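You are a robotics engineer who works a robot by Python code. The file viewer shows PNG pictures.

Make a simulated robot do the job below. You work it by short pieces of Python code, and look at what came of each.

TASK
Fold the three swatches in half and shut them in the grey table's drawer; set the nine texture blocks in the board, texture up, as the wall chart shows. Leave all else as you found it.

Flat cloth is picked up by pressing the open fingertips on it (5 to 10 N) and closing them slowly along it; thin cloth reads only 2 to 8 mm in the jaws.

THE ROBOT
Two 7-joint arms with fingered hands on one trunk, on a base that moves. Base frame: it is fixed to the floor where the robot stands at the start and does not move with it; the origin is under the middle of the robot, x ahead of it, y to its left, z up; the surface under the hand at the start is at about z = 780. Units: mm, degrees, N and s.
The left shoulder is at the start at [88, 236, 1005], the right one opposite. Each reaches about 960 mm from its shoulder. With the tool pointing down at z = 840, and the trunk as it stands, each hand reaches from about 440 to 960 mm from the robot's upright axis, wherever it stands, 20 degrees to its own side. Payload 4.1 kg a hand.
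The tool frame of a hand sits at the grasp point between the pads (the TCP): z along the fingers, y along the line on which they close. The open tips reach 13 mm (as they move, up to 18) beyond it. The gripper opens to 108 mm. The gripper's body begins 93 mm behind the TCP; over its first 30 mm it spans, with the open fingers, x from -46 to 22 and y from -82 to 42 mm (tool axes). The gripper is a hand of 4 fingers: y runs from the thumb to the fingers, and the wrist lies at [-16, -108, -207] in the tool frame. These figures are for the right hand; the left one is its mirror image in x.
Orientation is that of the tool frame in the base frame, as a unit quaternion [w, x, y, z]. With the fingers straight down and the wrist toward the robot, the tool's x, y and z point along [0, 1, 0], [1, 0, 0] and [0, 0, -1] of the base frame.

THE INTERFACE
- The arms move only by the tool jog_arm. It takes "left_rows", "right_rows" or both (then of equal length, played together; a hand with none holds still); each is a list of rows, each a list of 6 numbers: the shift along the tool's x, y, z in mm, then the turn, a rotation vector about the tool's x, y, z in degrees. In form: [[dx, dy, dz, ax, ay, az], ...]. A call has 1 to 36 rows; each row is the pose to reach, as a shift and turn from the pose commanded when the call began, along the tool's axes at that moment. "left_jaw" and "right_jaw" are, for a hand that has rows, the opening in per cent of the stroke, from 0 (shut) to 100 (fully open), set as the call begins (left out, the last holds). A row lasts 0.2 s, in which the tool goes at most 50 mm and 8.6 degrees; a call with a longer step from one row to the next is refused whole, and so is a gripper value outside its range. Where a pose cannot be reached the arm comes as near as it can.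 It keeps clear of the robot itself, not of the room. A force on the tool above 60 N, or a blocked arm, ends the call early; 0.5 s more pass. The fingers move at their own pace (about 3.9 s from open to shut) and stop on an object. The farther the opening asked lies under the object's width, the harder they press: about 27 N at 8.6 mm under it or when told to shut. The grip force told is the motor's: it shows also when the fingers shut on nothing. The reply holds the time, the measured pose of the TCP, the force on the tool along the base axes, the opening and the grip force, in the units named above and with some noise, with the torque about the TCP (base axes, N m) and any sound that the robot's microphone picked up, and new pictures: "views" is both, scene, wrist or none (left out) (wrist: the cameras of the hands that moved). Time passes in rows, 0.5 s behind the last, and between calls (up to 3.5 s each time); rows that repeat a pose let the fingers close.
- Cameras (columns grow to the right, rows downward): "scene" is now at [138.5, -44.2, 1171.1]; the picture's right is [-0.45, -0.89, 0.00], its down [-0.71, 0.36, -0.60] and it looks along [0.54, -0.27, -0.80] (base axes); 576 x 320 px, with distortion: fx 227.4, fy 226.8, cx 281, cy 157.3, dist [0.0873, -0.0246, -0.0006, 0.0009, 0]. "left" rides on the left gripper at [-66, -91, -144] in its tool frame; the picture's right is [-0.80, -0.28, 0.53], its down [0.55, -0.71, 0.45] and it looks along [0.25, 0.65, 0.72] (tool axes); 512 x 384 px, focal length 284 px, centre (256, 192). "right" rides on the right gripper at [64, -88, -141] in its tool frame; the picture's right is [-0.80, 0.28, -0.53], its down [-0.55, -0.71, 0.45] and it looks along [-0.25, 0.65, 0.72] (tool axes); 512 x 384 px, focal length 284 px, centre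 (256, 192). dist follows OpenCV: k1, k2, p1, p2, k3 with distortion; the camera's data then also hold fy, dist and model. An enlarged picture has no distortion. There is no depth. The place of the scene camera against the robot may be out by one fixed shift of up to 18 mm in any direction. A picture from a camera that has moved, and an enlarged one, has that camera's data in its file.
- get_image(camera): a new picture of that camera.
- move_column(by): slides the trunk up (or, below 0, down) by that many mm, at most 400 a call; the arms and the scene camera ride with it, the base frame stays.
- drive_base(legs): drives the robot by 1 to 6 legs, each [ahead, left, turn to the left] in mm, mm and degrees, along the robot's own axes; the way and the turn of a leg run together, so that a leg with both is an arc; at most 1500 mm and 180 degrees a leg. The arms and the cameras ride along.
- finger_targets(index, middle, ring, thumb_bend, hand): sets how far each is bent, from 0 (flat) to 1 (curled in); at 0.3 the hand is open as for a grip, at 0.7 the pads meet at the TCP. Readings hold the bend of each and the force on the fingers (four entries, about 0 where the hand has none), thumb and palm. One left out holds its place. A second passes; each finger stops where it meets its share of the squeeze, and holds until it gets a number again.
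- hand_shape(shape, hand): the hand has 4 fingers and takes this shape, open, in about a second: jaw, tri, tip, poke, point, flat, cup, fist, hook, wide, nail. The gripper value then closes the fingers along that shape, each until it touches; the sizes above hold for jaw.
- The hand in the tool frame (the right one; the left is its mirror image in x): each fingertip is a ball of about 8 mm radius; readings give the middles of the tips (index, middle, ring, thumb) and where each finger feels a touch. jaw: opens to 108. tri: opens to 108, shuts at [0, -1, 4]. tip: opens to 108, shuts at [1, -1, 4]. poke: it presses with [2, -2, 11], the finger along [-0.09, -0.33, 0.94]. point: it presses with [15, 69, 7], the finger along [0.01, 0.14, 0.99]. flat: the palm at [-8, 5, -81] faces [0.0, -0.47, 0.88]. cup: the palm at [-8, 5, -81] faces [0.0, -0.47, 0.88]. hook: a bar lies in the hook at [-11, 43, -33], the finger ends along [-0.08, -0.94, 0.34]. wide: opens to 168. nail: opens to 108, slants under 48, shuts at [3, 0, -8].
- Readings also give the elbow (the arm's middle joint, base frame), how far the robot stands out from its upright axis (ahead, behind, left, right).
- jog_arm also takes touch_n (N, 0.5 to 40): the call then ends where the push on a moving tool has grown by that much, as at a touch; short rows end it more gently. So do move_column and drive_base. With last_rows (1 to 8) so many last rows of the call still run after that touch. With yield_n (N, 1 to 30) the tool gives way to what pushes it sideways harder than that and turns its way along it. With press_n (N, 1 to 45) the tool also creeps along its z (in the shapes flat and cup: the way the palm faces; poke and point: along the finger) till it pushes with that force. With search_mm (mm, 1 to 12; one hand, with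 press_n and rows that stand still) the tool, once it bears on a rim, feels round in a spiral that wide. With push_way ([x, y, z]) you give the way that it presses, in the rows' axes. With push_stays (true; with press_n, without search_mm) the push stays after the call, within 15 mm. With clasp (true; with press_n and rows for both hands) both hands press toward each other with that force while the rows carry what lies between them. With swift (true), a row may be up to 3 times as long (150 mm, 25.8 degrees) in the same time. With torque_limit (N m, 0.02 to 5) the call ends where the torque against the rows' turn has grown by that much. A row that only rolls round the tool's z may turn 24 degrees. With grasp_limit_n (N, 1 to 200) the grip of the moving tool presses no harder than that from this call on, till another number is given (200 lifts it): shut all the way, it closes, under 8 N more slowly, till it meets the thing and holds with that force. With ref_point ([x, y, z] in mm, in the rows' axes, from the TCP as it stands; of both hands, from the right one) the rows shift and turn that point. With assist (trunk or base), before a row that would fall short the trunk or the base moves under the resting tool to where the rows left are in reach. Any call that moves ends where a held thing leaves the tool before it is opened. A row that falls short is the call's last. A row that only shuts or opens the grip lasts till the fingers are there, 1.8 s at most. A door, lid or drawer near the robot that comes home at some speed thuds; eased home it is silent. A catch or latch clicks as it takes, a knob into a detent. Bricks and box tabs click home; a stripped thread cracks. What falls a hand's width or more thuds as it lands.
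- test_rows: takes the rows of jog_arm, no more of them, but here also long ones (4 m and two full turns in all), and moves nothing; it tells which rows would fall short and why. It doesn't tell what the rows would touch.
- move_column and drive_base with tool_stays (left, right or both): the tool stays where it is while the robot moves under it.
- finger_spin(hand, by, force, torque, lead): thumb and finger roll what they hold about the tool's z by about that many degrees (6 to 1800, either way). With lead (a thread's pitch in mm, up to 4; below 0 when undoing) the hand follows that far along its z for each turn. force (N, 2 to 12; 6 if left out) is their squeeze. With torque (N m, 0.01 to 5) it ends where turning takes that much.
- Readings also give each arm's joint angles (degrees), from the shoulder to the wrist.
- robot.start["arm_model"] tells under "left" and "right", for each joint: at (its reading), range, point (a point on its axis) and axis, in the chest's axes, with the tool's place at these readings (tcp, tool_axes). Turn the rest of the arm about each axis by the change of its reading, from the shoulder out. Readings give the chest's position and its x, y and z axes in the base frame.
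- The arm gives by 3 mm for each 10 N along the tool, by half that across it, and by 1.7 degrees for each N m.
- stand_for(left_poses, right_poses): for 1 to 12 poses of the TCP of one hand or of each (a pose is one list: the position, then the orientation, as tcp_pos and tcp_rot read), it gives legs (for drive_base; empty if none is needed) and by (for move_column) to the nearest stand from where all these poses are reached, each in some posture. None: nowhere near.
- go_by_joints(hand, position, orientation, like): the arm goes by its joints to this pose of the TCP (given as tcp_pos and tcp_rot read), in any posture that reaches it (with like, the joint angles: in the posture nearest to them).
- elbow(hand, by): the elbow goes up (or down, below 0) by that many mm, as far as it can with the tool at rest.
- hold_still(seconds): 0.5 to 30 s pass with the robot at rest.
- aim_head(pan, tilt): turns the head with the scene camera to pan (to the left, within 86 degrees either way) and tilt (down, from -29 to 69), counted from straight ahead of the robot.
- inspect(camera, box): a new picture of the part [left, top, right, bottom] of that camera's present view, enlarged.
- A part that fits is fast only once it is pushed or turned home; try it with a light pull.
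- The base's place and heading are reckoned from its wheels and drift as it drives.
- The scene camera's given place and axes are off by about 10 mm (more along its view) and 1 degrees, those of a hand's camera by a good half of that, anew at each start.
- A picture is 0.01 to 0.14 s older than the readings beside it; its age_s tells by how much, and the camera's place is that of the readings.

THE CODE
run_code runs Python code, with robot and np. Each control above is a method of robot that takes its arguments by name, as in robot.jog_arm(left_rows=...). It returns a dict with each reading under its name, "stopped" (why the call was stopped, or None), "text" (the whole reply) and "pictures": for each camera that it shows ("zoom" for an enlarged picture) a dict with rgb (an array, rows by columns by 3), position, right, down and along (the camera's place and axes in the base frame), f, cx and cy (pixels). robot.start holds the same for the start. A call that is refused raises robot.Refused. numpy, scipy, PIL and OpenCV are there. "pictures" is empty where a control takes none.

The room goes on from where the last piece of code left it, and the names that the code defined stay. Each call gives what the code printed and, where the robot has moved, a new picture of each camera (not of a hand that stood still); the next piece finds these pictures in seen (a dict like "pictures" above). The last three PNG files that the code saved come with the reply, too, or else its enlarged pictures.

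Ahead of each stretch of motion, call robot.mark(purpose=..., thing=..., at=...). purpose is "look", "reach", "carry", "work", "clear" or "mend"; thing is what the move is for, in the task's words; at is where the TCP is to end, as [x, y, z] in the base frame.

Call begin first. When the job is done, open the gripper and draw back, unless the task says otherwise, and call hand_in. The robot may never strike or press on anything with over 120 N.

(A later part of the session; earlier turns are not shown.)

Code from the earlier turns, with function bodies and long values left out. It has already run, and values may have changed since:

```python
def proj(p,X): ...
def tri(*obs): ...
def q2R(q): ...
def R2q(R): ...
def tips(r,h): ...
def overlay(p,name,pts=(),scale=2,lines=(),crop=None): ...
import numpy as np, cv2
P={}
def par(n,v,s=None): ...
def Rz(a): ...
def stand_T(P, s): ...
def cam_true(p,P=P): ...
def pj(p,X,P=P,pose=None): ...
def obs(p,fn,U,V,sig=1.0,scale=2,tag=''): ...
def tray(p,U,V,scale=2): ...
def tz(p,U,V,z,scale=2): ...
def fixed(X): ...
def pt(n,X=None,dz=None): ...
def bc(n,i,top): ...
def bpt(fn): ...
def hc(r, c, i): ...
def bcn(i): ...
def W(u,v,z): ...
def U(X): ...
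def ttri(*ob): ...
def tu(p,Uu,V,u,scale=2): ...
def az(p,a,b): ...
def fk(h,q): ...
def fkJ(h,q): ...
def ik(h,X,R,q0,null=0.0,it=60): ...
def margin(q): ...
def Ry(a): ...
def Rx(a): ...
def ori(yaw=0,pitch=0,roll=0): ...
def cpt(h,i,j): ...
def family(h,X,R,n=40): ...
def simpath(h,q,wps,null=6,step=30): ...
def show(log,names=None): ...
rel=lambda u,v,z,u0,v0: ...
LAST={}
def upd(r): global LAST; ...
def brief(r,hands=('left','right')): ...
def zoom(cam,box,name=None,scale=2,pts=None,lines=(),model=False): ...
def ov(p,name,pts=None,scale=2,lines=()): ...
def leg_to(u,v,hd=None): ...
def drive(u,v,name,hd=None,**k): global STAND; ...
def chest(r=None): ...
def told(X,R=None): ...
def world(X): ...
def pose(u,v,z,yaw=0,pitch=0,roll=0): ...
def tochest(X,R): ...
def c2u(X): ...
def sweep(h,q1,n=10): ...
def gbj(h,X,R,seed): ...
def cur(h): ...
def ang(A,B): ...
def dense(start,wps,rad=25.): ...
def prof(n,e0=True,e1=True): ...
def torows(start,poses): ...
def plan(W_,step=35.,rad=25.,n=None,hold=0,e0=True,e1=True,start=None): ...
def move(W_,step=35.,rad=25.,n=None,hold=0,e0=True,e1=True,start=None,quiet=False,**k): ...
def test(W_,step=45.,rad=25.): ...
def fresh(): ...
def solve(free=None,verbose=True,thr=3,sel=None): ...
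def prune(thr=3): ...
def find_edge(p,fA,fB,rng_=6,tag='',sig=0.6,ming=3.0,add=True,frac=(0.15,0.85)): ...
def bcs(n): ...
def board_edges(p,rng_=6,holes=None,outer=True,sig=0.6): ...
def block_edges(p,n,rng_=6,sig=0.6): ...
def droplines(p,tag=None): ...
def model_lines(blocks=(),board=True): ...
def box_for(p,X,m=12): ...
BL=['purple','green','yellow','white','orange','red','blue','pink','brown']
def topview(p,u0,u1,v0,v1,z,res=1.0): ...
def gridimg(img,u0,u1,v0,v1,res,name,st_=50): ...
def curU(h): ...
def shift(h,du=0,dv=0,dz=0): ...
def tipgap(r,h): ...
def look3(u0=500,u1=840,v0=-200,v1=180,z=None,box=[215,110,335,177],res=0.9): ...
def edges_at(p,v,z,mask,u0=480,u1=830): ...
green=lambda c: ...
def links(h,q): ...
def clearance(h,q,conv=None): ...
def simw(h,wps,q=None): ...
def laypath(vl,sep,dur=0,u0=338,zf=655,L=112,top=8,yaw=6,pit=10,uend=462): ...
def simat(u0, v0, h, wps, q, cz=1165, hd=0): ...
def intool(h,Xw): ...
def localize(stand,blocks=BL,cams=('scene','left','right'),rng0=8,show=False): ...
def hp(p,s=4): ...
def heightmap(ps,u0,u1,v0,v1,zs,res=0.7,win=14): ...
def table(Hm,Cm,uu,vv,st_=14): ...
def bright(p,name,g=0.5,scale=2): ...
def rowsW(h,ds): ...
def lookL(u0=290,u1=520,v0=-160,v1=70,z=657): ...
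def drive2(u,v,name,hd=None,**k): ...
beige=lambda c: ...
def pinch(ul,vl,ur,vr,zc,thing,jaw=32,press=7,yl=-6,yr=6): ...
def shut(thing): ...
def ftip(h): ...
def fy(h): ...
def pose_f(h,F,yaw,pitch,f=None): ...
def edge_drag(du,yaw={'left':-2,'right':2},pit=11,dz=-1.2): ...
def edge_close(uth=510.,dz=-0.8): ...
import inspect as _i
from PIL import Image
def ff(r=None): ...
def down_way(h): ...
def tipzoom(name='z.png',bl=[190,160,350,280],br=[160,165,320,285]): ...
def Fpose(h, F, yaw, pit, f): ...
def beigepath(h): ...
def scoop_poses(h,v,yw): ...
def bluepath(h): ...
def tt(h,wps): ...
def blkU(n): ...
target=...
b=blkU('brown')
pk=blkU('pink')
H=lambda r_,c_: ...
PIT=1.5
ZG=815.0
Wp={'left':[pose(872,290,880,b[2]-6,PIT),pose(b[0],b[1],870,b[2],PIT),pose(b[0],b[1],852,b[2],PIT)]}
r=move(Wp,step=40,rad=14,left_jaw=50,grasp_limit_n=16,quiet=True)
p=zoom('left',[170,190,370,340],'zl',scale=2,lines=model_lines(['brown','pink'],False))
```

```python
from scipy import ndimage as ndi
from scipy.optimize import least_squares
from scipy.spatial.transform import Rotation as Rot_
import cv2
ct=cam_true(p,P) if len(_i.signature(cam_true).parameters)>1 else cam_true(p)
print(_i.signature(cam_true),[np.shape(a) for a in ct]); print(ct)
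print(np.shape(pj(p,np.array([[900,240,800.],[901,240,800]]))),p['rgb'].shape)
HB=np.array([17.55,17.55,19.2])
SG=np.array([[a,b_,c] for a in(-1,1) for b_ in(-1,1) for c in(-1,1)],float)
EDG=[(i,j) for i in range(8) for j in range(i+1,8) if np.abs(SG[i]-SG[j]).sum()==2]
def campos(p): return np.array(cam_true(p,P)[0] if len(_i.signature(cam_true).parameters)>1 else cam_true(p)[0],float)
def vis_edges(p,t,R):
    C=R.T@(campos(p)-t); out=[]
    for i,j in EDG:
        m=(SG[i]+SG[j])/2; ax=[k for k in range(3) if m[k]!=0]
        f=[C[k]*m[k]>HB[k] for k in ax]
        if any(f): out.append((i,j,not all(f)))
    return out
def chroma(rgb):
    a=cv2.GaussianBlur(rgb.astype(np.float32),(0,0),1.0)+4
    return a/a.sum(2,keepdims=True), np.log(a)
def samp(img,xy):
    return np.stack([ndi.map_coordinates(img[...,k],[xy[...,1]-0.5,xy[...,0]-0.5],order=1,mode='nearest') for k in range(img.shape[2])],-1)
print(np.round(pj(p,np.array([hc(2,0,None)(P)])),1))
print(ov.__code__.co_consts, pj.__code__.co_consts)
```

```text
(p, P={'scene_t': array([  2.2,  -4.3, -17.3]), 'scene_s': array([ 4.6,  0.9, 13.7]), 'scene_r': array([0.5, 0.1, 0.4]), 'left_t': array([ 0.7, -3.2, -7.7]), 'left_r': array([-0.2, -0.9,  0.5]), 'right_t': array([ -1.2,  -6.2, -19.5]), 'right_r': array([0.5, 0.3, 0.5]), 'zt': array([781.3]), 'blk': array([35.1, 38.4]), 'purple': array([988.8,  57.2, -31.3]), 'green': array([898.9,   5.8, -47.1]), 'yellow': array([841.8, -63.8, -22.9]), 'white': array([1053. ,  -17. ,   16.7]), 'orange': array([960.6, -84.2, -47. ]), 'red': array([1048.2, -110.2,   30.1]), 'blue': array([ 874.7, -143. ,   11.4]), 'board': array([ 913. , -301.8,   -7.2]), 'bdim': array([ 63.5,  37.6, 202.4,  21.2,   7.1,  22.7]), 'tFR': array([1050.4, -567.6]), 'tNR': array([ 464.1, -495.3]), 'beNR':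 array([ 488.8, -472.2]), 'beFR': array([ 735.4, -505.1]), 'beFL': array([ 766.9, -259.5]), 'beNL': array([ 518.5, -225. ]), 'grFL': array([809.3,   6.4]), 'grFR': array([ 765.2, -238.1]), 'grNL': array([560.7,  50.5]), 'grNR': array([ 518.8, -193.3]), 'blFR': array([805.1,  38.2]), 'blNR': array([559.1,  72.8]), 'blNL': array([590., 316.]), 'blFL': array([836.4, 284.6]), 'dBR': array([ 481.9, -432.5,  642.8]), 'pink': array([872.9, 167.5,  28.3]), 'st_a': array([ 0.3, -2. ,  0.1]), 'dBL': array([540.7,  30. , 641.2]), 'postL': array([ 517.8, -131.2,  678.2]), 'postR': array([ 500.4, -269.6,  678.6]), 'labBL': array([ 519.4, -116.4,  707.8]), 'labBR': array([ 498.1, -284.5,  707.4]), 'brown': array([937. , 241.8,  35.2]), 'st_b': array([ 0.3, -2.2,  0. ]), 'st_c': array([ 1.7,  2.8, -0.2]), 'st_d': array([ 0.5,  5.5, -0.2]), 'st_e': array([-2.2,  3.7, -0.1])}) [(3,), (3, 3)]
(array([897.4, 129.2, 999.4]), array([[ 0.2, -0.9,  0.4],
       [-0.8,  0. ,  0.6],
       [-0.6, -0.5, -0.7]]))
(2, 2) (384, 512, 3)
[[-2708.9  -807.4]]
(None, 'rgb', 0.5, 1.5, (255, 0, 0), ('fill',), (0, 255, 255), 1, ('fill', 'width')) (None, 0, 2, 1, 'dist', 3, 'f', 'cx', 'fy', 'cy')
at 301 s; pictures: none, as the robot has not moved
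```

```python
def samp(img,xy):
    return np.stack([ndi.map_coordinates(img[...,k],[xy[...,1],xy[...,0]],order=1,mode='nearest') for k in range(img.shape[2])],-1)
def feat(p):
    if 'feat' not in p:
        a=cv2.GaussianBlur(p['rgb'].astype(np.float32),(0,0),1.0)+6
        L=np.log(a); m=L.mean(2,keepdims=True)
        p['feat']=np.concatenate([(L-m)*1.6,m*0.8],2)
    return p['feat']
def pjo(p,X):
    return pj(p,X,P)+p.get('off',0)
def seg_obs(p,A,B,rng,n=12,lo=0.1,hi=0.9,cen=None,col=None,gmin=0.02):
    s=np.linspace(lo,hi,n); X=A+(B-A)*s[:,None]; x=pjo(p,X)
    d=x[-1]-x[0]; L=np.linalg.norm(d)
    if L<8: return []
    d/=L; nr=np.array([-d[1],d[0]])
    if cen is not None and nr@(x.mean(0)-cen)<0: nr=-nr
    F=feat(p); ks=np.arange(-rng-6,rng+6.01,0.5); out=[]
    Hh,Ww=F.shape[:2]
    for si,xi in zip(s,x):
        if not(8<xi[0]<Ww-8 and 8<xi[1]<Hh-8): continue
        pr=np.mean([samp(F,xi+d*o+ks[:,None]*nr) for o in(-1.5,0,1.5)],0)
        g=np.linalg.norm(pr[4:]-pr[:-4],axis=1)/2; kk=ks[2:-2]
        w=(np.abs(kk)<=rng)*np.exp(-0.5*(kk/(1.3*rng))**2)
        if col is not None:
            ins=np.roll(pr,6,0)[2:-2,:3]; outs=np.roll(pr,-6,0)[2:-2,:3]
            di=np.linalg.norm(ins-col,axis=1); do=np.linalg.norm(outs-col,axis=1)
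            w=w*(di<max(0.15,0.45*np.linalg.norm(col)))*np.where(do>di,1,0.4)
        k=np.argmax(g*w)
        if (g*w)[k]<gmin or k<1 or k>len(g)-2 or g[k]<max(g[k-1],g[k+1]): continue
        dd=0.5*(g[k-1]-g[k+1])/(g[k-1]-2*g[k]+g[k+1]-1e-9)
        out.append((si,xi+(kk[k]+0.5*dd)*nr,nr))
    return out
def blk_col(p,t,R):
    C=R.T@(campos(p)-t); X=[]
    g=np.linspace(-0.7,0.7,6)
    for k in range(3):
        for sg in(-1,1):
            if C[k]*sg>HB[k]:
                o=[j for j in range(3) if j!=k]
                for a in g:
                    for b_ in g:
                        v=np.zeros(3); v[k]=sg; v[o[0]]=a; v[o[1]]=b_; X.append(t+R@(v*HB))
    c=samp(feat(p),pjo(p,np.array(X)))[:,:3]
    nrm=np.linalg.norm(c,axis=1)
    return np.median(c[nrm>=np.median(nrm)],0)
def fit_box(ps,t0,R0,sig,rngs=(24,10,5,4),name=None,usecol=True):
    # sig: priors for dx,dy,dz (world) and rotvec deg (world)
    sig=np.array(sig,float); x=np.zeros(6)
    TR=lambda x:(t0+x[:3],Rot_.from_rotvec(np.radians(x[3:])).as_matrix()@R0)
    HS=HB-0.25
    for rg in rngs:
        t,R=TR(x); O=[]
        for p in ps:
            sc=np.linalg.norm(pjo(p,np.array([t+[0,0,1.]]))-pjo(p,np.array([t])))
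            ppm=p['f']/np.linalg.norm(campos(p)-t)
            col=blk_col(p,t,R) if usecol else None; cen=pjo(p,np.array([t]))[0]
            for i,j,sil in vis_edges(p,t,R):
                if not sil: continue
                for si,q,nr in seg_obs(p,t+R@(SG[i]*HS),t+R@(SG[j]*HS),max(3,rg*ppm/5),cen=cen,col=col):
                    O.append((p,(SG[i]+(SG[j]-SG[i])*si)*HS,q,nr,ppm))
        def res(x):
            t,R=TR(x); o=[]
            for p in ps:
                Q=[a for a in O if a[0] is p]
                if Q:
                    e=((pjo(p,np.array([t+R@a[1] for a in Q]))-np.array([a[2] for a in Q]))*np.array([a[3] for a in Q])).sum(1)/Q[0][4]
                    o.append(e/max(0.2,rg*0.04))
            return np.concatenate(o+[np.zeros(0)])
        def tot(x):
            e=res(x); return np.r_[np.sign(e)*np.sqrt(np.log1p(e*e))*0.6,x/sig]
        s=least_squares(tot,x,diff_step=None,x_scale=sig,jac='3-point'); x=s.x
    e=res(x)*0.2; t,R=TR(x)
    if name:
        ims=[]
        for p in ps:
            im=Image.fromarray(p['rgb']).resize((p['rgb'].shape[1]*2,p['rgb'].shape[0]*2),Image.LANCZOS)
            from PIL import ImageDraw
            d=ImageDraw.Draw(im)
            for i,j,sil in vis_edges(p,t,R):
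                a=(pjo(p,np.array([t+R@(SG[i]*HB),t+R@(SG[j]*HB)]))+0.5)*2
                d.line([tuple(a[0]),tuple(a[1])],fill=(0,255,255),width=1)
            for a in O:
                if a[0] is p:
                    q=(a[2]+0.5)*2; d.ellipse([q[0]-1.5,q[1]-1.5,q[0]+1.5,q[1]+1.5],fill=(255,255,0))
            for A,B in p.get('extra',[]):
                a=(pjo(p,np.array([A,B]))+0.5)*2; d.line([tuple(a[0]),tuple(a[1])],fill=(0,255,0),width=1)
            ims.append(np.array(im.resize((800,600),Image.LANCZOS)))
        Image.fromarray(np.hstack(ims)).save(name)
    return t,R,x,(len(e),int((np.abs(e)<0.4).sum()),float(np.median(np.abs(e))) if len(e) else -1)
def Rzd(a): return Rot_.from_euler('z',a,degrees=True).as_matrix()
def zoom_at(cam,X,m=14):
    r=robot.get_image(camera=cam); upd(r); p0=r['pictures'][cam]
    x=pj(p0,np.array(X),P); c=(x.max(0)+x.min(0))/2; hw=max((x.max(0)-x.min(0))[0]/2+m,((x.max(0)-x.min(0))[1]/2+m)*4/3,43)
    Hh,Ww=p0['rgb'].shape[:2]; hh=hw*Hh/Ww
    c=np.array([np.clip(c[0],hw,Ww-hw),np.clip(c[1],hh,Hh-hh)])
    return zoom(cam,[c[0]-hw,c[1]-hh,c[0]+hw,c[1]+hh])
def table_pose(n): return np.array([P[n][0],P[n][1],781.3+19.2]),Rzd(P[n][2])
def look_block(n,cams=('left',),name='fit.png'):
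    t0,R0=table_pose(n)
    ps=[zoom_at(c,t0+(SG*HB)@R0.T) for c in cams]
    t,R,x,q=fit_box(ps,t0,R0,[4,4,0.25,0.05,0.05,4],name=name,usecol=(n!='white'))
    P[n]=np.array([t[0],t[1],P[n][2]+x[5]]); print(n,'moved by',np.round(x,1).tolist(),q,np.round(blkU(n),1))
look_block('brown')
```

```text
brown moved by [-0.4, 2.6, 0.0, 0.0, 0.0, -0.4] (38, 38, 0.026604438658442094) [899.2 358.3  41.9]
at 301 s; pictures: fit.png
```

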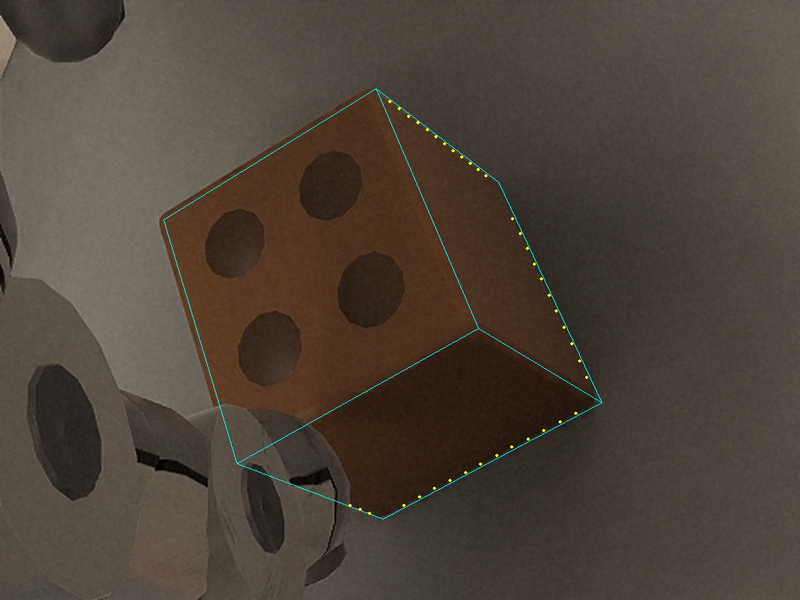

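```python
from PIL import ImageDraw
def fit_box(ps,t0,R0,sig,rngs=(24,12,7,6),name=None,usecol=True,dsig=(1e-3,1e-3)):
    # t = middle of the block's bottom face; priors for dx,dy,dz, rotvec (deg, world), half width, height
    sig=np.r_[np.array(sig,float),dsig]; x=np.zeros(8)
    def TR(x):
        R=Rot_.from_rotvec(np.radians(x[3:6])).as_matrix()@R0; hb=HB+[x[6],x[6],x[7]/2]
        return t0+x[:3]+R[:,2]*hb[2],R,hb
    for rg in rngs:
        t,R,hb=TR(x); O=[]; HS=hb-BEV
        for p in ps:
            ppm=p['f']/np.linalg.norm(campos(p)-t)
            col=blk_col(p,t,R) if usecol else None; cen=pjo(p,np.array([t]))[0]
            for i,j,sil in vis_edges(p,t,R):
                if not sil: continue
                for si,q,nr in seg_obs(p,t+R@(SG[i]*HS),t+R@(SG[j]*HS),max(3,rg*ppm/5),cen=cen,col=col):
                    O.append((p,(SG[i]+(SG[j]-SG[i])*si),q,nr,ppm))
        G=[(p,np.array([a[1] for a in Q]),np.array([a[2] for a in Q]),np.array([a[3] for a in Q]),Q[0][4]) for p in ps for Q in [[a for a in O if a[0] is p]] if Q]
        sc=max(0.25,rg*0.05)
        def res(x):
            t,R,hb=TR(x)
            return np.concatenate([((pjo(p,t+(S*(hb-BEV))@R.T)-q)*nr).sum(1)/ppm for p,S,q,nr,ppm in G]+[np.zeros(0)])
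        def tot(x):
            e=res(x)/sc; return np.r_[np.sign(e)*np.sqrt(np.log1p(e*e))*0.6,x/sig]
        x=least_squares(tot,x,x_scale=sig,jac='3-point').x
    e=res(x); t,R,hb=TR(x)
    if name:
        ims=[]
        for p in ps:
            im=Image.fromarray(p['rgb']).resize((p['rgb'].shape[1]*2,p['rgb'].shape[0]*2),Image.LANCZOS); d=ImageDraw.Draw(im)
            for i,j,sil in vis_edges(p,t,R):
                a=(pjo(p,np.array([t+R@(SG[i]*hb),t+R@(SG[j]*hb)]))+0.5)*2
                d.line([tuple(a[0]),tuple(a[1])],fill=(0,255,255),width=1)
            for a in O:
                if a[0] is p:
                    q=(a[2]+0.5)*2; d.ellipse([q[0]-1.5,q[1]-1.5,q[0]+1.5,q[1]+1.5],fill=(255,255,0))
            for A,B in p.get('extra',[]):
                a=(pjo(p,np.array([A,B]))+0.5)*2; d.line([tuple(a[0]),tuple(a[1])],fill=(0,255,0),width=1)
            ims.append(np.array(im.resize((800,600),Image.LANCZOS)))
        Image.fromarray(np.hstack(ims)).save(name)
    return t-R[:,2]*hb[2],R,x,(len(e),int((np.abs(e)<0.4).sum()),round(float(np.median(np.abs(e))),2) if len(e) else -1)
BEV=0.3
def table_pose(n): return np.array([P[n][0],P[n][1],781.3]),Rzd(P[n][2])
def corners(t,R): return t+(SG*HB+[0,0,HB[2]])@R.T
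def look_block(n,cams=('left',),name='fit.png',dsig=(1e-3,1e-3),zs=0.6,keep=True):
    t0,R0=table_pose(n)
    ps=[zoom_at(c,corners(t0,R0)) for c in cams]
    t,R,x,q=fit_box(ps,t0,R0,[4,4,zs,0.05,0.05,4],name=name,usecol=(n!='white'),dsig=dsig)
    if keep: P[n]=np.array([t[0],t[1],P[n][2]+x[5]])
    print(n,'moved by',np.round(x,2).tolist(),q,np.round(blkU(n),1))
    return x
look_block('brown',dsig=(2,3),zs=0.05,keep=False)
look_block('brown',zs=10,keep=False,name=None)
for n in ['purple','green','yellow','orange','blue','red','pink']:
    look_block(n,cams=('scene',),dsig=(2,3),zs=0.05,keep=False,name=None)
```

```text
brown moved by [-0.01, 0.29, 0.0, -0.0, -0.0, 0.15, 0.23, 1.5] (57, 57, 0.03) [899.2 358.3  41.9]
brown moved by [-0.81, -1.94, 4.74, -0.0, -0.0, 0.33, -0.0, 0.0] (58, 58, 0.05) [899.2 358.3  41.9]
purple moved by [-0.51, -0.38, -0.0, -0.0, 0.0, 0.17, 0.1, 0.96] (71, 71, 0.02) [974.2 179.  -24.2]
green moved by [-0.54, -0.37, -0.0, 0.0, 0.0, -0.18, 0.26, 0.57] (66, 66, 0.05) [891.3 116.8 -40. ]
yellow moved by [-1.15, -0.23, -0.0, -0.0, -0.0, -0.4, 0.01, 1.71] (68, 68, 0.05) [843.2  40.7 -15.8]
orange moved by [-0.86, -0.67, -0.0, 0.0, 0.0, 0.16, 0.16, 1.0] (66, 64, 0.05) [963.7  35.2 -39.9]
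blue moved by [-0.66, -0.34, -0.0, -0.0, -0.0, -0.14, 0.48, 0.17] (70, 70, 0.05) [885.7 -33.8  18.5]
red moved by [-0.41, -0.85, -0.0, 0.0, 0.0, 0.95, 0.17, 0.7] (71, 71, 0.05) [1053.8   20.2   37.2]
pink moved by [-0.77, -0.79, -0.0, -0.0, -0.0, 0.71, 0.67, 0.91] (70, 70, 0.03) [845.6 274.1  35.4]
at 301 s; pictures: fit.png
```

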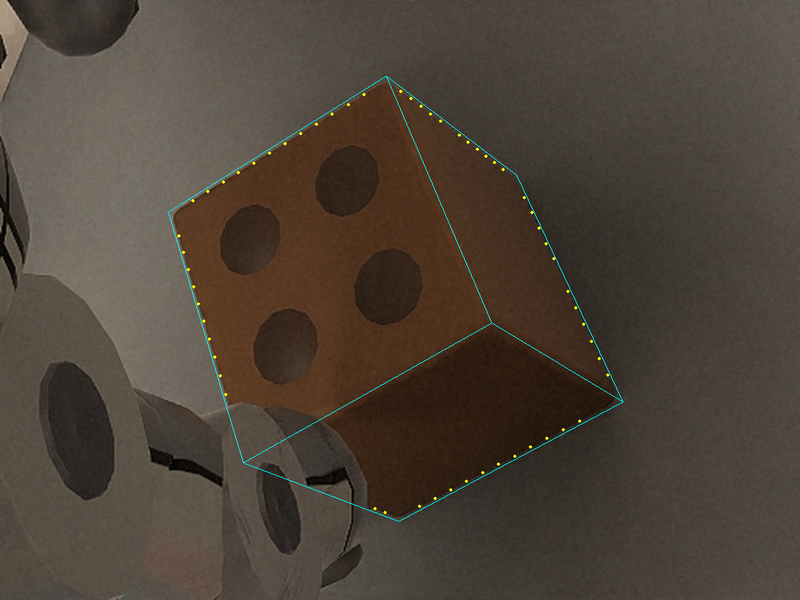

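```python
HB=np.array([17.8,17.8,19.85]); ZG=816.0
look_block('brown',name=None)
def tool_world(h='left'):
    X=np.array(LAST[h+'_tcp_pos'],float); R=q2R(LAST[h+'_tcp_rot'])
    Xw=world(X); ex=np.array([world(X+100*R[:,k])-Xw for k in range(3)]).T/100
    return Xw,ex
def grip(n,yaw):
    b=blkU(n)
    r=move({'left':[pose(b[0],b[1],ZG,yaw,PIT)]},n=5,left_jaw=46,quiet=True)
    if r['stopped']: print('STOP',r['stopped']); return r
    r=robot.jog_arm(left_rows=[[0]*6]*3,left_jaw=25); upd(r)
    print(r['stopped'],r['t'],'open',r['left_opening'],'grip',r['left_finger_force'],r['left_finger forces'],r['left_ft_force'],curU('left'),r['left_fingertips'])
    return r
r=grip('brown',blkU('brown')[2])
x=look_block('brown')
```

```text
brown moved by [-0.0, 0.29, 0.11, -0.0, -0.0, 0.21, 0.0, 0.0] (59, 59, 0.04) [899.1 358.6  42.2]
None 303.8 open 31.2 grip 13.9 [7.9, 5.6, 0.0, 0.1, 13.4, 0.0] [0.5, 2.5, -0.3] [900.  358.4 815.6] [[-9.8, 22.7, 4.0], [8.9, 22.6, 4.6], [28.4, 18.0, 0.2], [1.1, -23.8, 3.0]]
brown moved by [1.01, 0.2, 0.16, 0.0, 0.0, -0.42, 0.0, 0.0] (48, 47, 0.05) [900.1 358.9  41.7]
at 304 s; pictures: scene, left, fit.png
```

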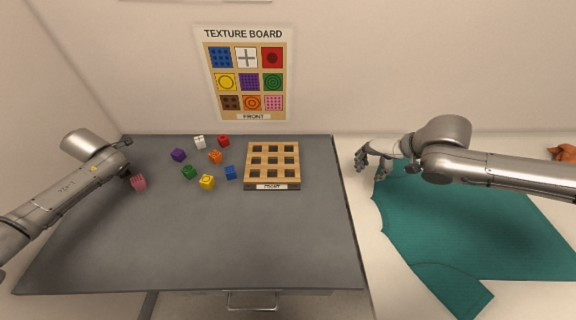

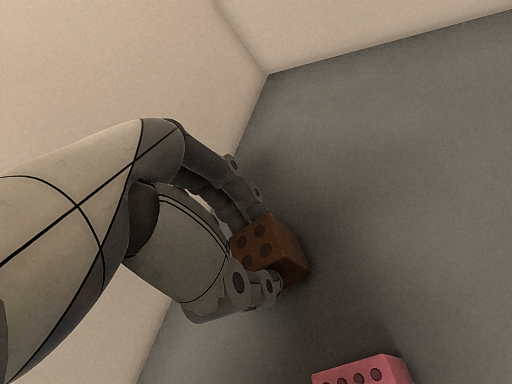

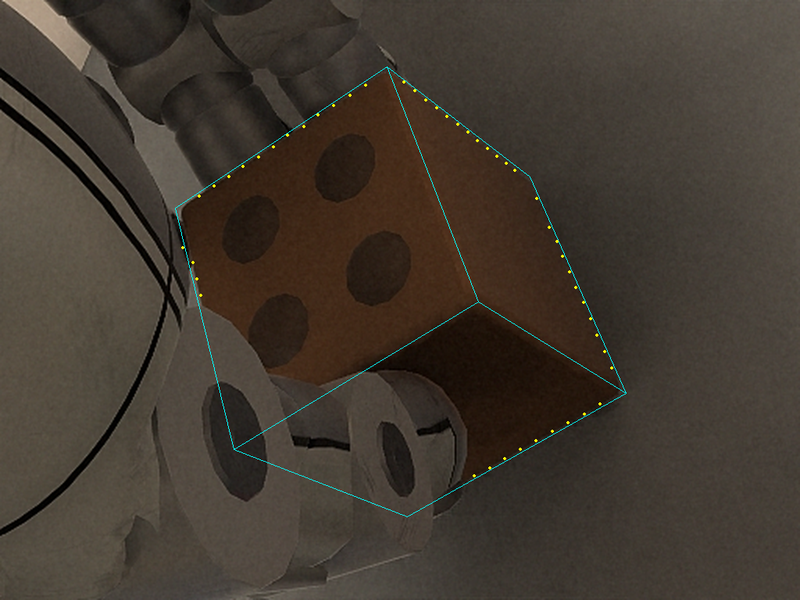

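```python
PLACED={}
def inhand(n):
    X,Rt=tool_world(); t,R=table_pose(n)
    return Rt.T@(t-X),Rt.T@R
def held_pose():
    X,Rt=tool_world(); return X+Rt@IH[0],Rt@IH[1]
def hole_w(n): return np.array(hc(*target[n],None)(P),float)
def square_to(R,a):
    y=np.degrees(np.arctan2(R[1,0],R[0,0])); return Rzd(a+90*np.round((y-a)/90))
def tool_for(n,dz,toolyaw=0):
    # tool pose (told frame) that puts the held block's bottom dz above the rim
    R0=pose(0,0,0,toolyaw,PIT)[1]; Rb=square_to(R0@IH[1],P['board'][2]); Rt=Rb@IH[1].T
    X=hole_w(n)+[0,0,dz]-Rt@IH[0]
    return told(X,Rt)
def hidden(p,X,boxes):
    C=campos(p); out=np.zeros(len(X),bool)
    for t,R in boxes:
        c=t+R[:,2]*HB[2]; o=R.T@(C-c); d=(X-C)@R; hb=HB+0.8
        with np.errstate(divide='ignore'):
            a=(-hb-o)/d; b_=(hb-o)/d
        lo=np.minimum(a,b_).max(1); hi=np.maximum(a,b_).min(1)
        out|=(lo<hi)&(lo<0.999)
    return out
def board_segs():
    Rb=Rzd(P['board'][2]); S=[]; w=P['bdim'][1]/2
    q=np.array([[1,1,0],[1,-1,0],[-1,-1,0],[-1,1,0.]])
    for r_ in range(3):
        for c_ in range(3):
            c=np.array(hc(r_,c_,None)(P)); k=c+(q*w)@Rb.T
            S+=[(k[i],k[(i+1)%4],c,1) for i in range(4)]
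    c=np.array(hc(1,1,None)(P)); k=c+(q*P['bdim'][2]/2)@Rb.T
    for i in range(4):
        A,B=k[i],k[(i+1)%4]
        S+=[(A+(B-A)*j/3,A+(B-A)*(j+1)/3,c,-1) for j in range(3)]
    return S
def fit_off(p,boxes,near,rad=100):
    p['off']=np.zeros(2); ppm=p['f']/np.linalg.norm(campos(p)-near); F=feat(p)
    for rg in (2.2,1.0):
        O=[]
        for A,B,c,sg in board_segs():
            if np.linalg.norm((A+B)/2-near)>rad: continue
            for si,q,nr in seg_obs(p,A,B,max(3,rg*ppm),n=8,cen=pjo(p,c[None])[0],gmin=0.04):
                X=A+(B-A)*si
                if hidden(p,X[None],boxes)[0]: continue
                f=samp(F,q+sg*5*nr[None])[0]
                if f[0]-f[2]<0.7: continue
                O.append((X,q,nr,np.exp(-np.linalg.norm(X-near)/80)))
        if len(O)<6: return None
        X=np.array([o[0] for o in O]); q=np.array([o[1] for o in O]); nr=np.array([o[2] for o in O]); w=np.array([o[3] for o in O]); x0=pj(p,X,P)
        f=lambda d:(((x0+d-q)*nr).sum(1)/ppm)
        p['off']=least_squares(lambda d:np.r_[f(d)/0.2*w,d/ppm/3],p['off'],loss='cauchy').x
    e=f(p['off']); p['extra']=[(A,B) for A,B,c,sg in board_segs()]
    return np.round(p['off']/ppm,2),len(e),int((np.abs(e)<0.3).sum())
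def measure(n,cams=('left','right'),name='fit.png',sig=(1.5,1.5,1.0,1.5,1.5,1.5)):
    t0,R0=held_pose(); hw=hole_w(n); ps=[]
    boxes=[(t0,R0)]+list(PLACED.values())
    for c in cams:
        p=zoom_at(c,np.vstack([corners(t0,R0),hw+np.array([[45,45,0],[-45,45,0],[45,-45,0],[-45,-45,0]])]),m=6)
        o=fit_off(p,boxes,hw); print('  ',c,'board offset mm',o)
        if o is not None: ps.append(p)
    t,R,x,q=fit_box(ps,t0,R0,sig,name=name,usecol=(n!='white'),rngs=(14,8,5,4))
    d=U(t)-U(hw); Rs=square_to(R,P['board'][2]); rv=np.degrees(Rot_.from_matrix(R@Rs.T).as_rotvec())
    print(n,'block - hole (u,v,z)',np.round(d,2).tolist(),'turn',np.round(rv,2).tolist(),'fit moved',np.round(x[:6],2).tolist(),q)
    return t,R
IH=inhand('brown'); print(np.round(IH[0],2))
def carry(n,dz=5.0,via=None):
    c=curU('left'); X,Rt=cur('left'); g=tool_for(n,dz); gu=U(world(g[0]))
    robot.mark(purpose='carry',thing=f'{n} texture block',at=list(map(float,g[0]-[0,0,dz+14])))
    top=ZG+60
    wps=[(X+[0,0,top-c[2]],Rt),(g[0]+[0,0,top-gu[2]+4],g[1]),g]
    r=move({'left':wps},step=38,rad=22,quiet=True); print(r['stopped'],r['t'],np.round(curU('left')-gu,1),r['left_opening'],r['left_finger forces'])
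    return r
print(tool_for('brown',5))
r=carry('brown')
tb,Rb_=measure('brown')
```

```text
[ 0.2 -0.6 34.3]
(array([ 859.7, -233.9,  841.8]), array([[ 0.1,  1. ,  0. ],
       [ 1. , -0.1, -0. ],
       [ 0. ,  0. , -1. ]]))
None 308.7 [ 0.1 -0.4  2.1] 31.4 [7.8, 5.1, 0.0, 0.0, 12.9, 0.1]
   left board offset mm (array([-0.5,  0.7]), 71, 45)
   right board offset mm (array([ 0.7, -0.6]), 96, 68)
brown block - hole (u,v,z) [-0.45, -1.65, 6.95] turn [-0.26, 0.46, 0.4] fit moved [-0.75, -0.89, -0.16, 0.19, 0.48, 0.27] (77, 73, 0.11)
at 309 s; pictures: scene, left, fit.png
```

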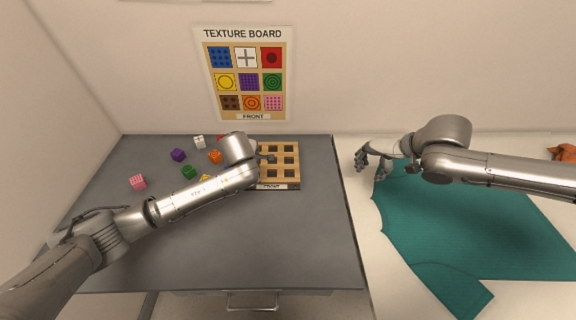

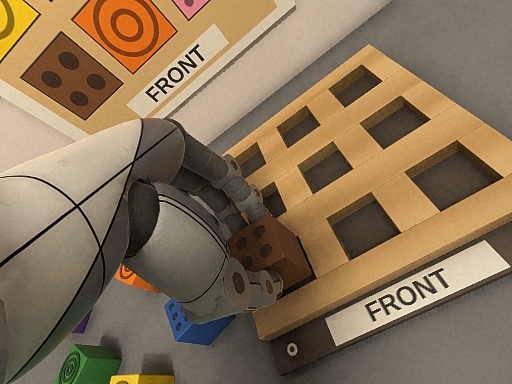

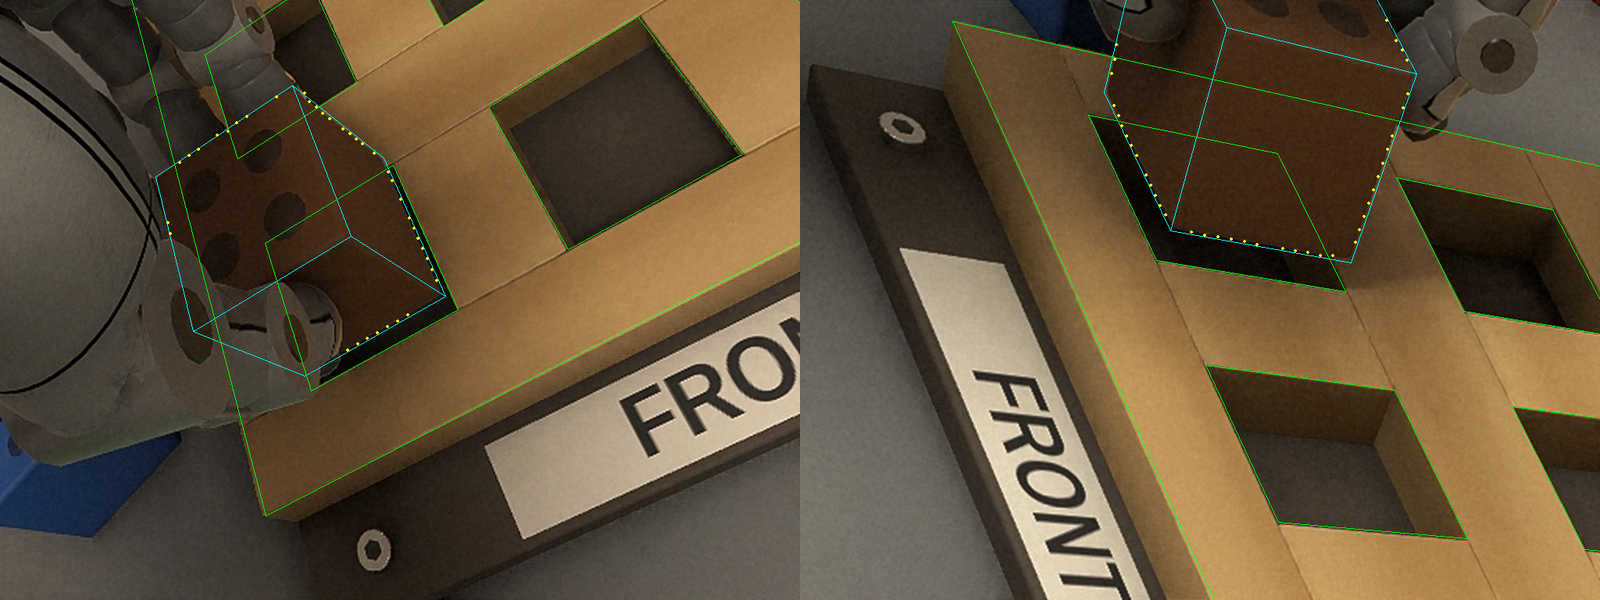

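```python
def pjo(p,X): return pj(p,X+p.get('sh',0),P)
_campos0=lambda p:np.array(cam_true(p,P)[0],float)
def campos(p): return _campos0(p)-p.get('sh',0)
HW=[18.8]
def board_segs(w=None):
    Rb=Rzd(P['board'][2]); S=[]; w=HW[0]
    q=np.array([[1,1,0],[1,-1,0],[-1,-1,0],[-1,1,0.]])
    for r_ in range(3):
        for c_ in range(3):
            c=np.array(hc(r_,c_,None)(P)); k=c+(q*w)@Rb.T
            S+=[(k[i],k[(i+1)%4],c,1) for i in range(4)]
    c=np.array(hc(1,1,None)(P)); k=c+(q*P['bdim'][2]/2)@Rb.T
    for i in range(4):
        A,B=k[i],k[(i+1)%4]
        S+=[(A+(B-A)*j/3,A+(B-A)*(j+1)/3,c,-1) for j in range(3)]
    return S
def fit_off(p,boxes,near,rad=150,verbose=False):
    p['sh']=np.zeros(3); ppm=p['f']/np.linalg.norm(campos(p)-near); F=feat(p); y=np.zeros(5)
    for rg in (2.2,1.0):
        O=[]
        for A,B,c,sg in board_segs():
            if np.linalg.norm((A+B)/2-near)>rad: continue
            for si,q,nr in seg_obs(p,A,B,max(3,rg*ppm),n=8,cen=pjo(p,c[None])[0],gmin=0.04):
                X=A+(B-A)*si
                if hidden(p,X[None],boxes)[0]: continue
                f=samp(F,q+sg*5*nr[None])[0]
                if f[0]-f[2]<0.7: continue
                d=(B-A)/np.linalg.norm(B-A); o=np.array([-d[1],d[0],0]); o*=np.sign(o@(X-c))
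                O.append((X,q,nr,np.exp(-np.linalg.norm(X-near)/120),o*(sg>0),o*(sg<0)))
        if len(O)<6: return None
        X,q,nr,w,oh,oo=[np.array([o[k] for o in O]) for k in range(6)]
        f=lambda y:(((pj(p,X+y[:3]+oh*y[3]+oo*y[4],P)-q)*nr).sum(1)/ppm)
        y=least_squares(lambda y:np.r_[f(y)/0.15*w,y[:3]/2,y[3:]/0.5],y,loss='cauchy').x; p['sh']=y[:3]
    e=f(y); p['extra']=[(A,B) for A,B,c,sg in board_segs()]
    return np.round(y,2).tolist(),len(e),int((np.abs(e)<0.2).sum())
def measure(n,cams=('left','right'),name='fit.png',sig=(1.5,1.5,1.0,1.5,1.5,1.5),quiet=False):
    t0,R0=held_pose(); hw=hole_w(n); ps=[]
    boxes=[(t0,R0)]+list(PLACED.values())
    for c in cams:
        p=zoom_at(c,np.vstack([corners(t0,R0),hw+np.array([[55,55,0],[-55,55,0],[55,-55,0],[-55,-55,0]])]),m=4)
        o=fit_off(p,boxes,hw)
        if not quiet: print('  ',c,'board shift, hole, outer',o)
        if o is not None:
            ps.append(p)
            if c=='left': t0=t0-p['sh']
    t,R,x,q=fit_box(ps,t0,R0,sig,name=name,usecol=(n!='white'),rngs=(14,8,5,4))
    d=U(t)-U(hw); Rs=square_to(R,P['board'][2]); rv=np.degrees(Rot_.from_matrix(R@Rs.T).as_rotvec())
    print(n,cams,'block - hole (u,v,z)',np.round(d,2).tolist(),'turn',np.round(rv,2).tolist(),'fit moved',np.round(x[:6],2).tolist(),q)
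    return d,rv
d,rv=measure('brown')
measure('brown',cams=('left',),name=None,quiet=True); measure('brown',cams=('right',),name=None,quiet=True)
```

```text
left board shift, hole, outer ([-0.79, 0.6, 1.19, -0.06, 0.02], 94, 65)
   right board shift, hole, outer ([-1.47, -2.37, 2.59, -0.13, 0.08], 111, 80)
brown ('left', 'right') block - hole (u,v,z) [-0.26, -1.79, 6.83] turn [-0.63, 0.08, 0.2] fit moved [-1.36, -0.45, 0.91, -0.18, 0.11, 0.07] (83, 78, 0.12)
brown ('left',) block - hole (u,v,z) [-0.05, -1.69, 6.3] turn [-0.7, 0.88, 0.59] fit moved [-1.2, -0.37, 0.4, -0.25, 0.91, 0.46] (44, 42, 0.06)
brown ('right',) block - hole (u,v,z) [-0.03, -1.03, 6.55] turn [0.25, -0.03, 0.0] fit moved [-0.25, -0.32, -0.57, 0.69, -0.0, -0.13] (38, 37, 0.08)
at 309 s; pictures: fit.png
```

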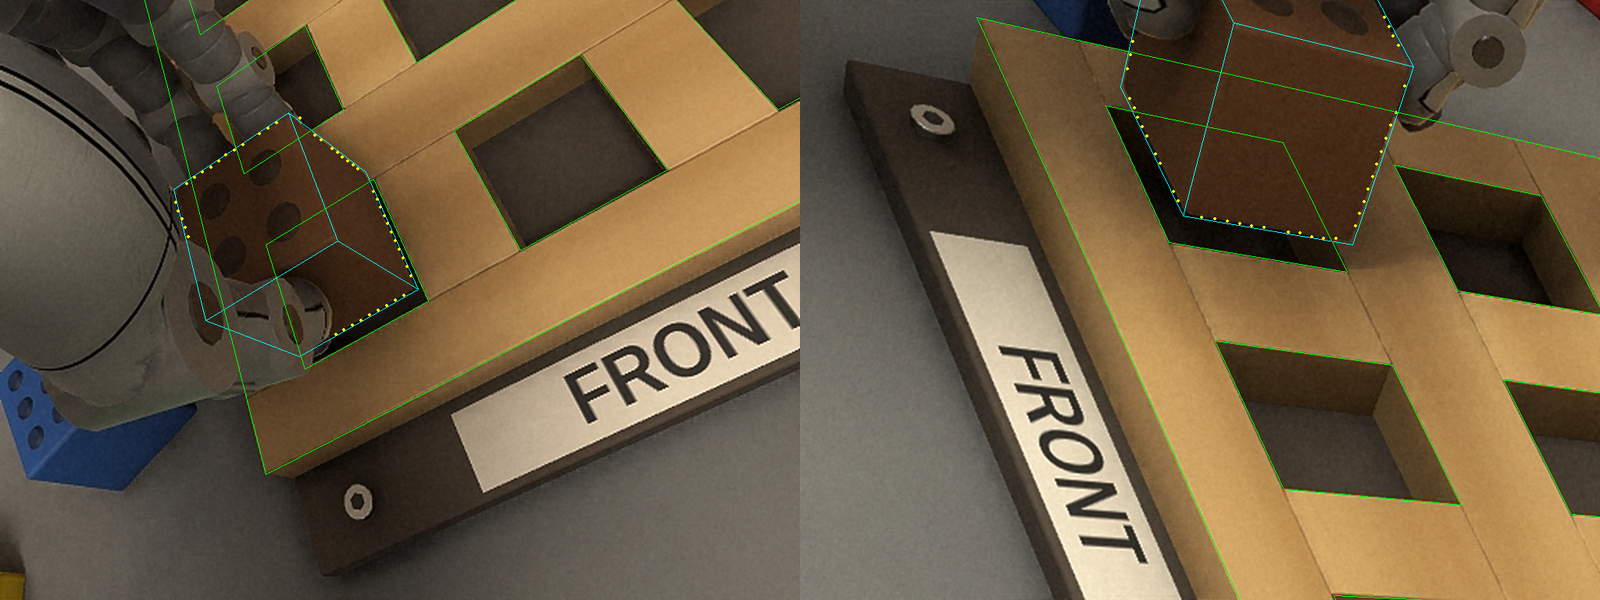

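```python
def insert(n,d,rv=None,extra=1.5):
    robot.mark(purpose='carry',thing=f'{n} texture block',at=list(map(float,cur('left')[0]-[0,0,d[2]+14])))
    z0=curU('left')[2]; tot=d[2]+14.1+extra
    zs=[min(2.0,d[2]*0.35),d[2]-2.0,d[2]+1.0,d[2]+5.5,d[2]+10,d[2]+13.3,tot]
    rows=np.array(rowsW('left',[(-d[0],-d[1],-z) for z in zs]),float)
    if rv is not None:
        R=q2R(LAST['left_tcp_rot']); w=-np.array(rv,float)
        a=R.T@w; rows[:,3:]=a; rows[:,:3]-=np.cross(np.radians(a),IH[0])
    r=robot.jog_arm(left_rows=rows.tolist(),touch_n=7); upd(r)
    print(r['stopped'],r['t'],'sank',round(z0-curU('left')[2],1),'of',round(d[2]+14.1,1),r['left_ft_force'],r['left_finger forces'],[l for l in r['text'].split('\n') if 'sound' in l.lower()])
    return r
r=insert('brown',np.array([-0.15,-1.5,6.6]))
d,rv=measure('brown',quiet=True)
```

```text
None 310.6 sank 21.0 of 20.7 [0.2, 1.7, 1.5] [7.7, 5.5, 0.0, 0.1, 13.3, 0.1] []
brown ('left', 'right') block - hole (u,v,z) [1.19, 0.42, -14.13] turn [-0.59, -0.67, -0.28] fit moved [-0.03, -0.23, 0.74, -0.14, -0.65, -0.41] (51, 44, 0.15)
at 311 s; pictures: scene, left, fit.png
```

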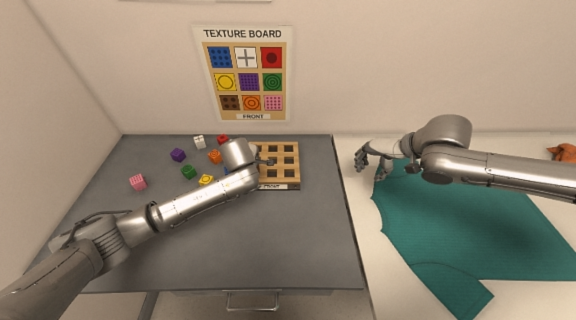

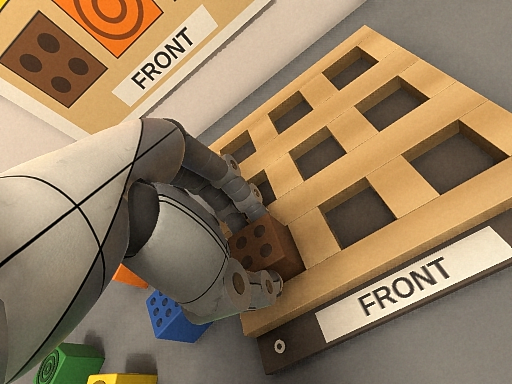

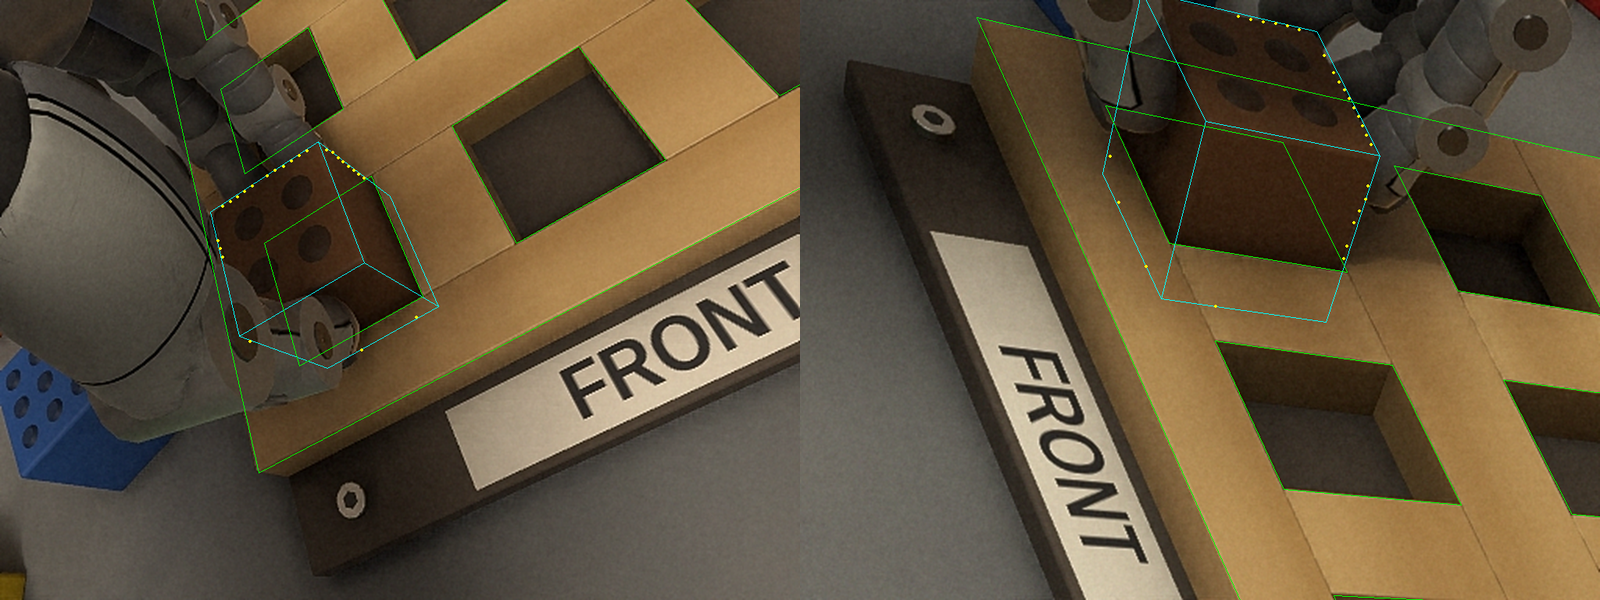

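```python
PLACED['brown']=(hole_w('brown')-[0,0,14.1],Rzd(P['board'][2]))
ORDER=['orange','pink','yellow','purple','green','blue','white','red']
def foot_clear(n,yaw,others):
    b=blkU(n); yd=np.array([np.cos(np.radians(yaw)),np.sin(np.radians(yaw))]); xd=np.array([-yd[1],yd[0]])
    pts=[(x,y) for x in np.linspace(-19,38,8) for y in np.linspace(20,60,6)]+[(x,y) for x in(-8,3,14) for y in(-49,-38,-26)]
    Q=np.array([np.array(b[:2])+x*xd+y*yd for x,y in pts]); out=[]
    for m in others:
        o=blkU(m); R=Rzd(o[2])[:2,:2]; L=np.abs((Q-np.array(o[:2]))@R)-17.8
        out.append((round(float(np.linalg.norm(np.maximum(L,0),axis=1).min())),m))
    L=np.abs(Q-[943.3,-186.6])-101.2; out.append((round(float(np.linalg.norm(np.maximum(L,0),axis=1).min())),'board'))
    hp=[(-9,52,11),(10,54,11),(28,54,11),(46,42,0),(-22,42,0),(-66,-91,25)]
    out.append((round(1122-max((np.array(b[:2])+x*xd+y*yd)[0]+r_ for x,y,r_ in hp)),'wall'))
    return sorted(out)[:2]
for i,n in enumerate(ORDER):
    a=blkU(n)[2]
    print(n,[(round(y),foot_clear(n,y,ORDER[i+1:])) for y in (a-90,a,a+90) if -60<y<75])
# back wall from the right camera's picture
pr=zoom('right',[200,0,340,150],'zr',scale=2,lines=[(W(1122,100,781.3),W(1122,-430,781.3))])
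```

```text
orange [(-40, [(0, 'red'), (41, 'green')]), (50, [(30, 'blue'), (30, 'white')])]
pink [(-55, [(70, 'purple'), (76, 'green')]), (35, [(109, 'purple'), (125, 'green')])]
yellow [(-16, [(17, 'blue'), (25, 'green')]), (74, [(9, 'green'), (29, 'blue')])]
purple [(-24, [(14, 'white'), (62, 'green')]), (66, [(33, 'green'), (60, 'white')])]
green [(-40, [(64, 'white'), (80, 'blue')]), (50, [(84, 'white'), (91, 'blue')])]
blue [(18, [(29, 'board'), (94, 'red')])]
white [(24, [(13, 'wall'), (59, 'red')])]
red [(-53, [(2, 'wall'), (55, 'board')]), (37, [(10, 'wall'), (70, 'board')])]
at 311 s; pictures: zr.png
```

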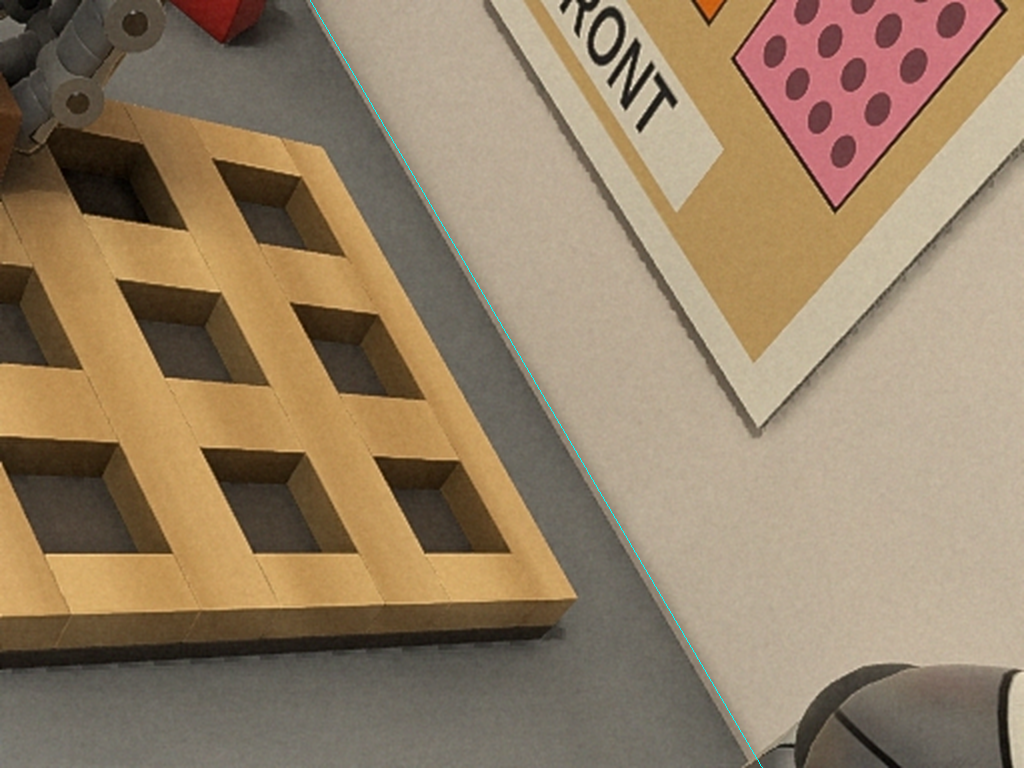

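```python
YAW={'orange':50,'pink':35,'yellow':-16,'purple':-24,'green':-40,'blue':18,'white':24,'red':37}
def byaw(n):
    a=blkU(n)[2]; return a+90*np.round((YAW[n]-a)/90)
def next_block(n,jaw=50,zend=None,top=866):
    b=blkU(n); y=byaw(n); X,Rt=cur('left'); c=curU('left'); zend=zend or ZG
    robot.mark(purpose='reach',thing=f'{n} texture block',at=list(map(float,W(b[0],b[1],ZG))))
    wps=[(X+[0,0,top-c[2]],Rt),pose(b[0],b[1],top,y,PIT),pose(b[0],b[1],zend,y,PIT)]
    rows=plan({'left':wps},step=38,rad=17)['left_rows']
    rows=[[0]*6]*2+[list(a) for a in rows]
    r=robot.jog_arm(left_rows=rows,left_jaw=jaw); upd(r)
    print(n,r['stopped'],r['t'],len(rows),'err',np.round(curU('left')-[b[0],b[1],zend],1),r['left_finger forces'],r['left_ft_force'],'elbow',np.round(U(np.array(r['left_elbow']))))
    return r
def close(n):
    global IH
    r=robot.jog_arm(left_rows=[[0]*6],left_jaw=25); upd(r)
    print(r['stopped'],r['t'],'open',r['left_opening'],'grip',r['left_finger_force'],r['left_finger forces'],r['left_ft_force'],r['left_fingertips'])
    look_block(n); IH=inhand(n); print('in hand',np.round(IH[0],2))
    return r
b=blkU('orange'); simw('left',[pose(b[0],b[1],ZG,byaw('orange'),PIT)])
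r=next_block('orange')
look_block('orange',name='fit0.png')
```

```text
left [ 44  24 -45  70   8 -89  91] m26 e0 elb [ 578.  115. 1009.] [(147, 'cam', 'back'), (150, 'fore', 'table'), (150, 'wrist', 'table')]
orange None 314.8 14 err [ 0.  -0.2 -0.6] [0.0, 0.1, 0.1, 0.0, 0.0, 0.0] [-0.2, 3.0, 0.5] elbow [ 580.  119. 1012.]
orange moved by [-0.49, 2.23, -0.02, -0.0, -0.0, 0.11, -0.0, -0.0] (51, 51, 0.05) [962.9  37.4 -39.8]
at 315 s; pictures: scene, left, fit0.png
```

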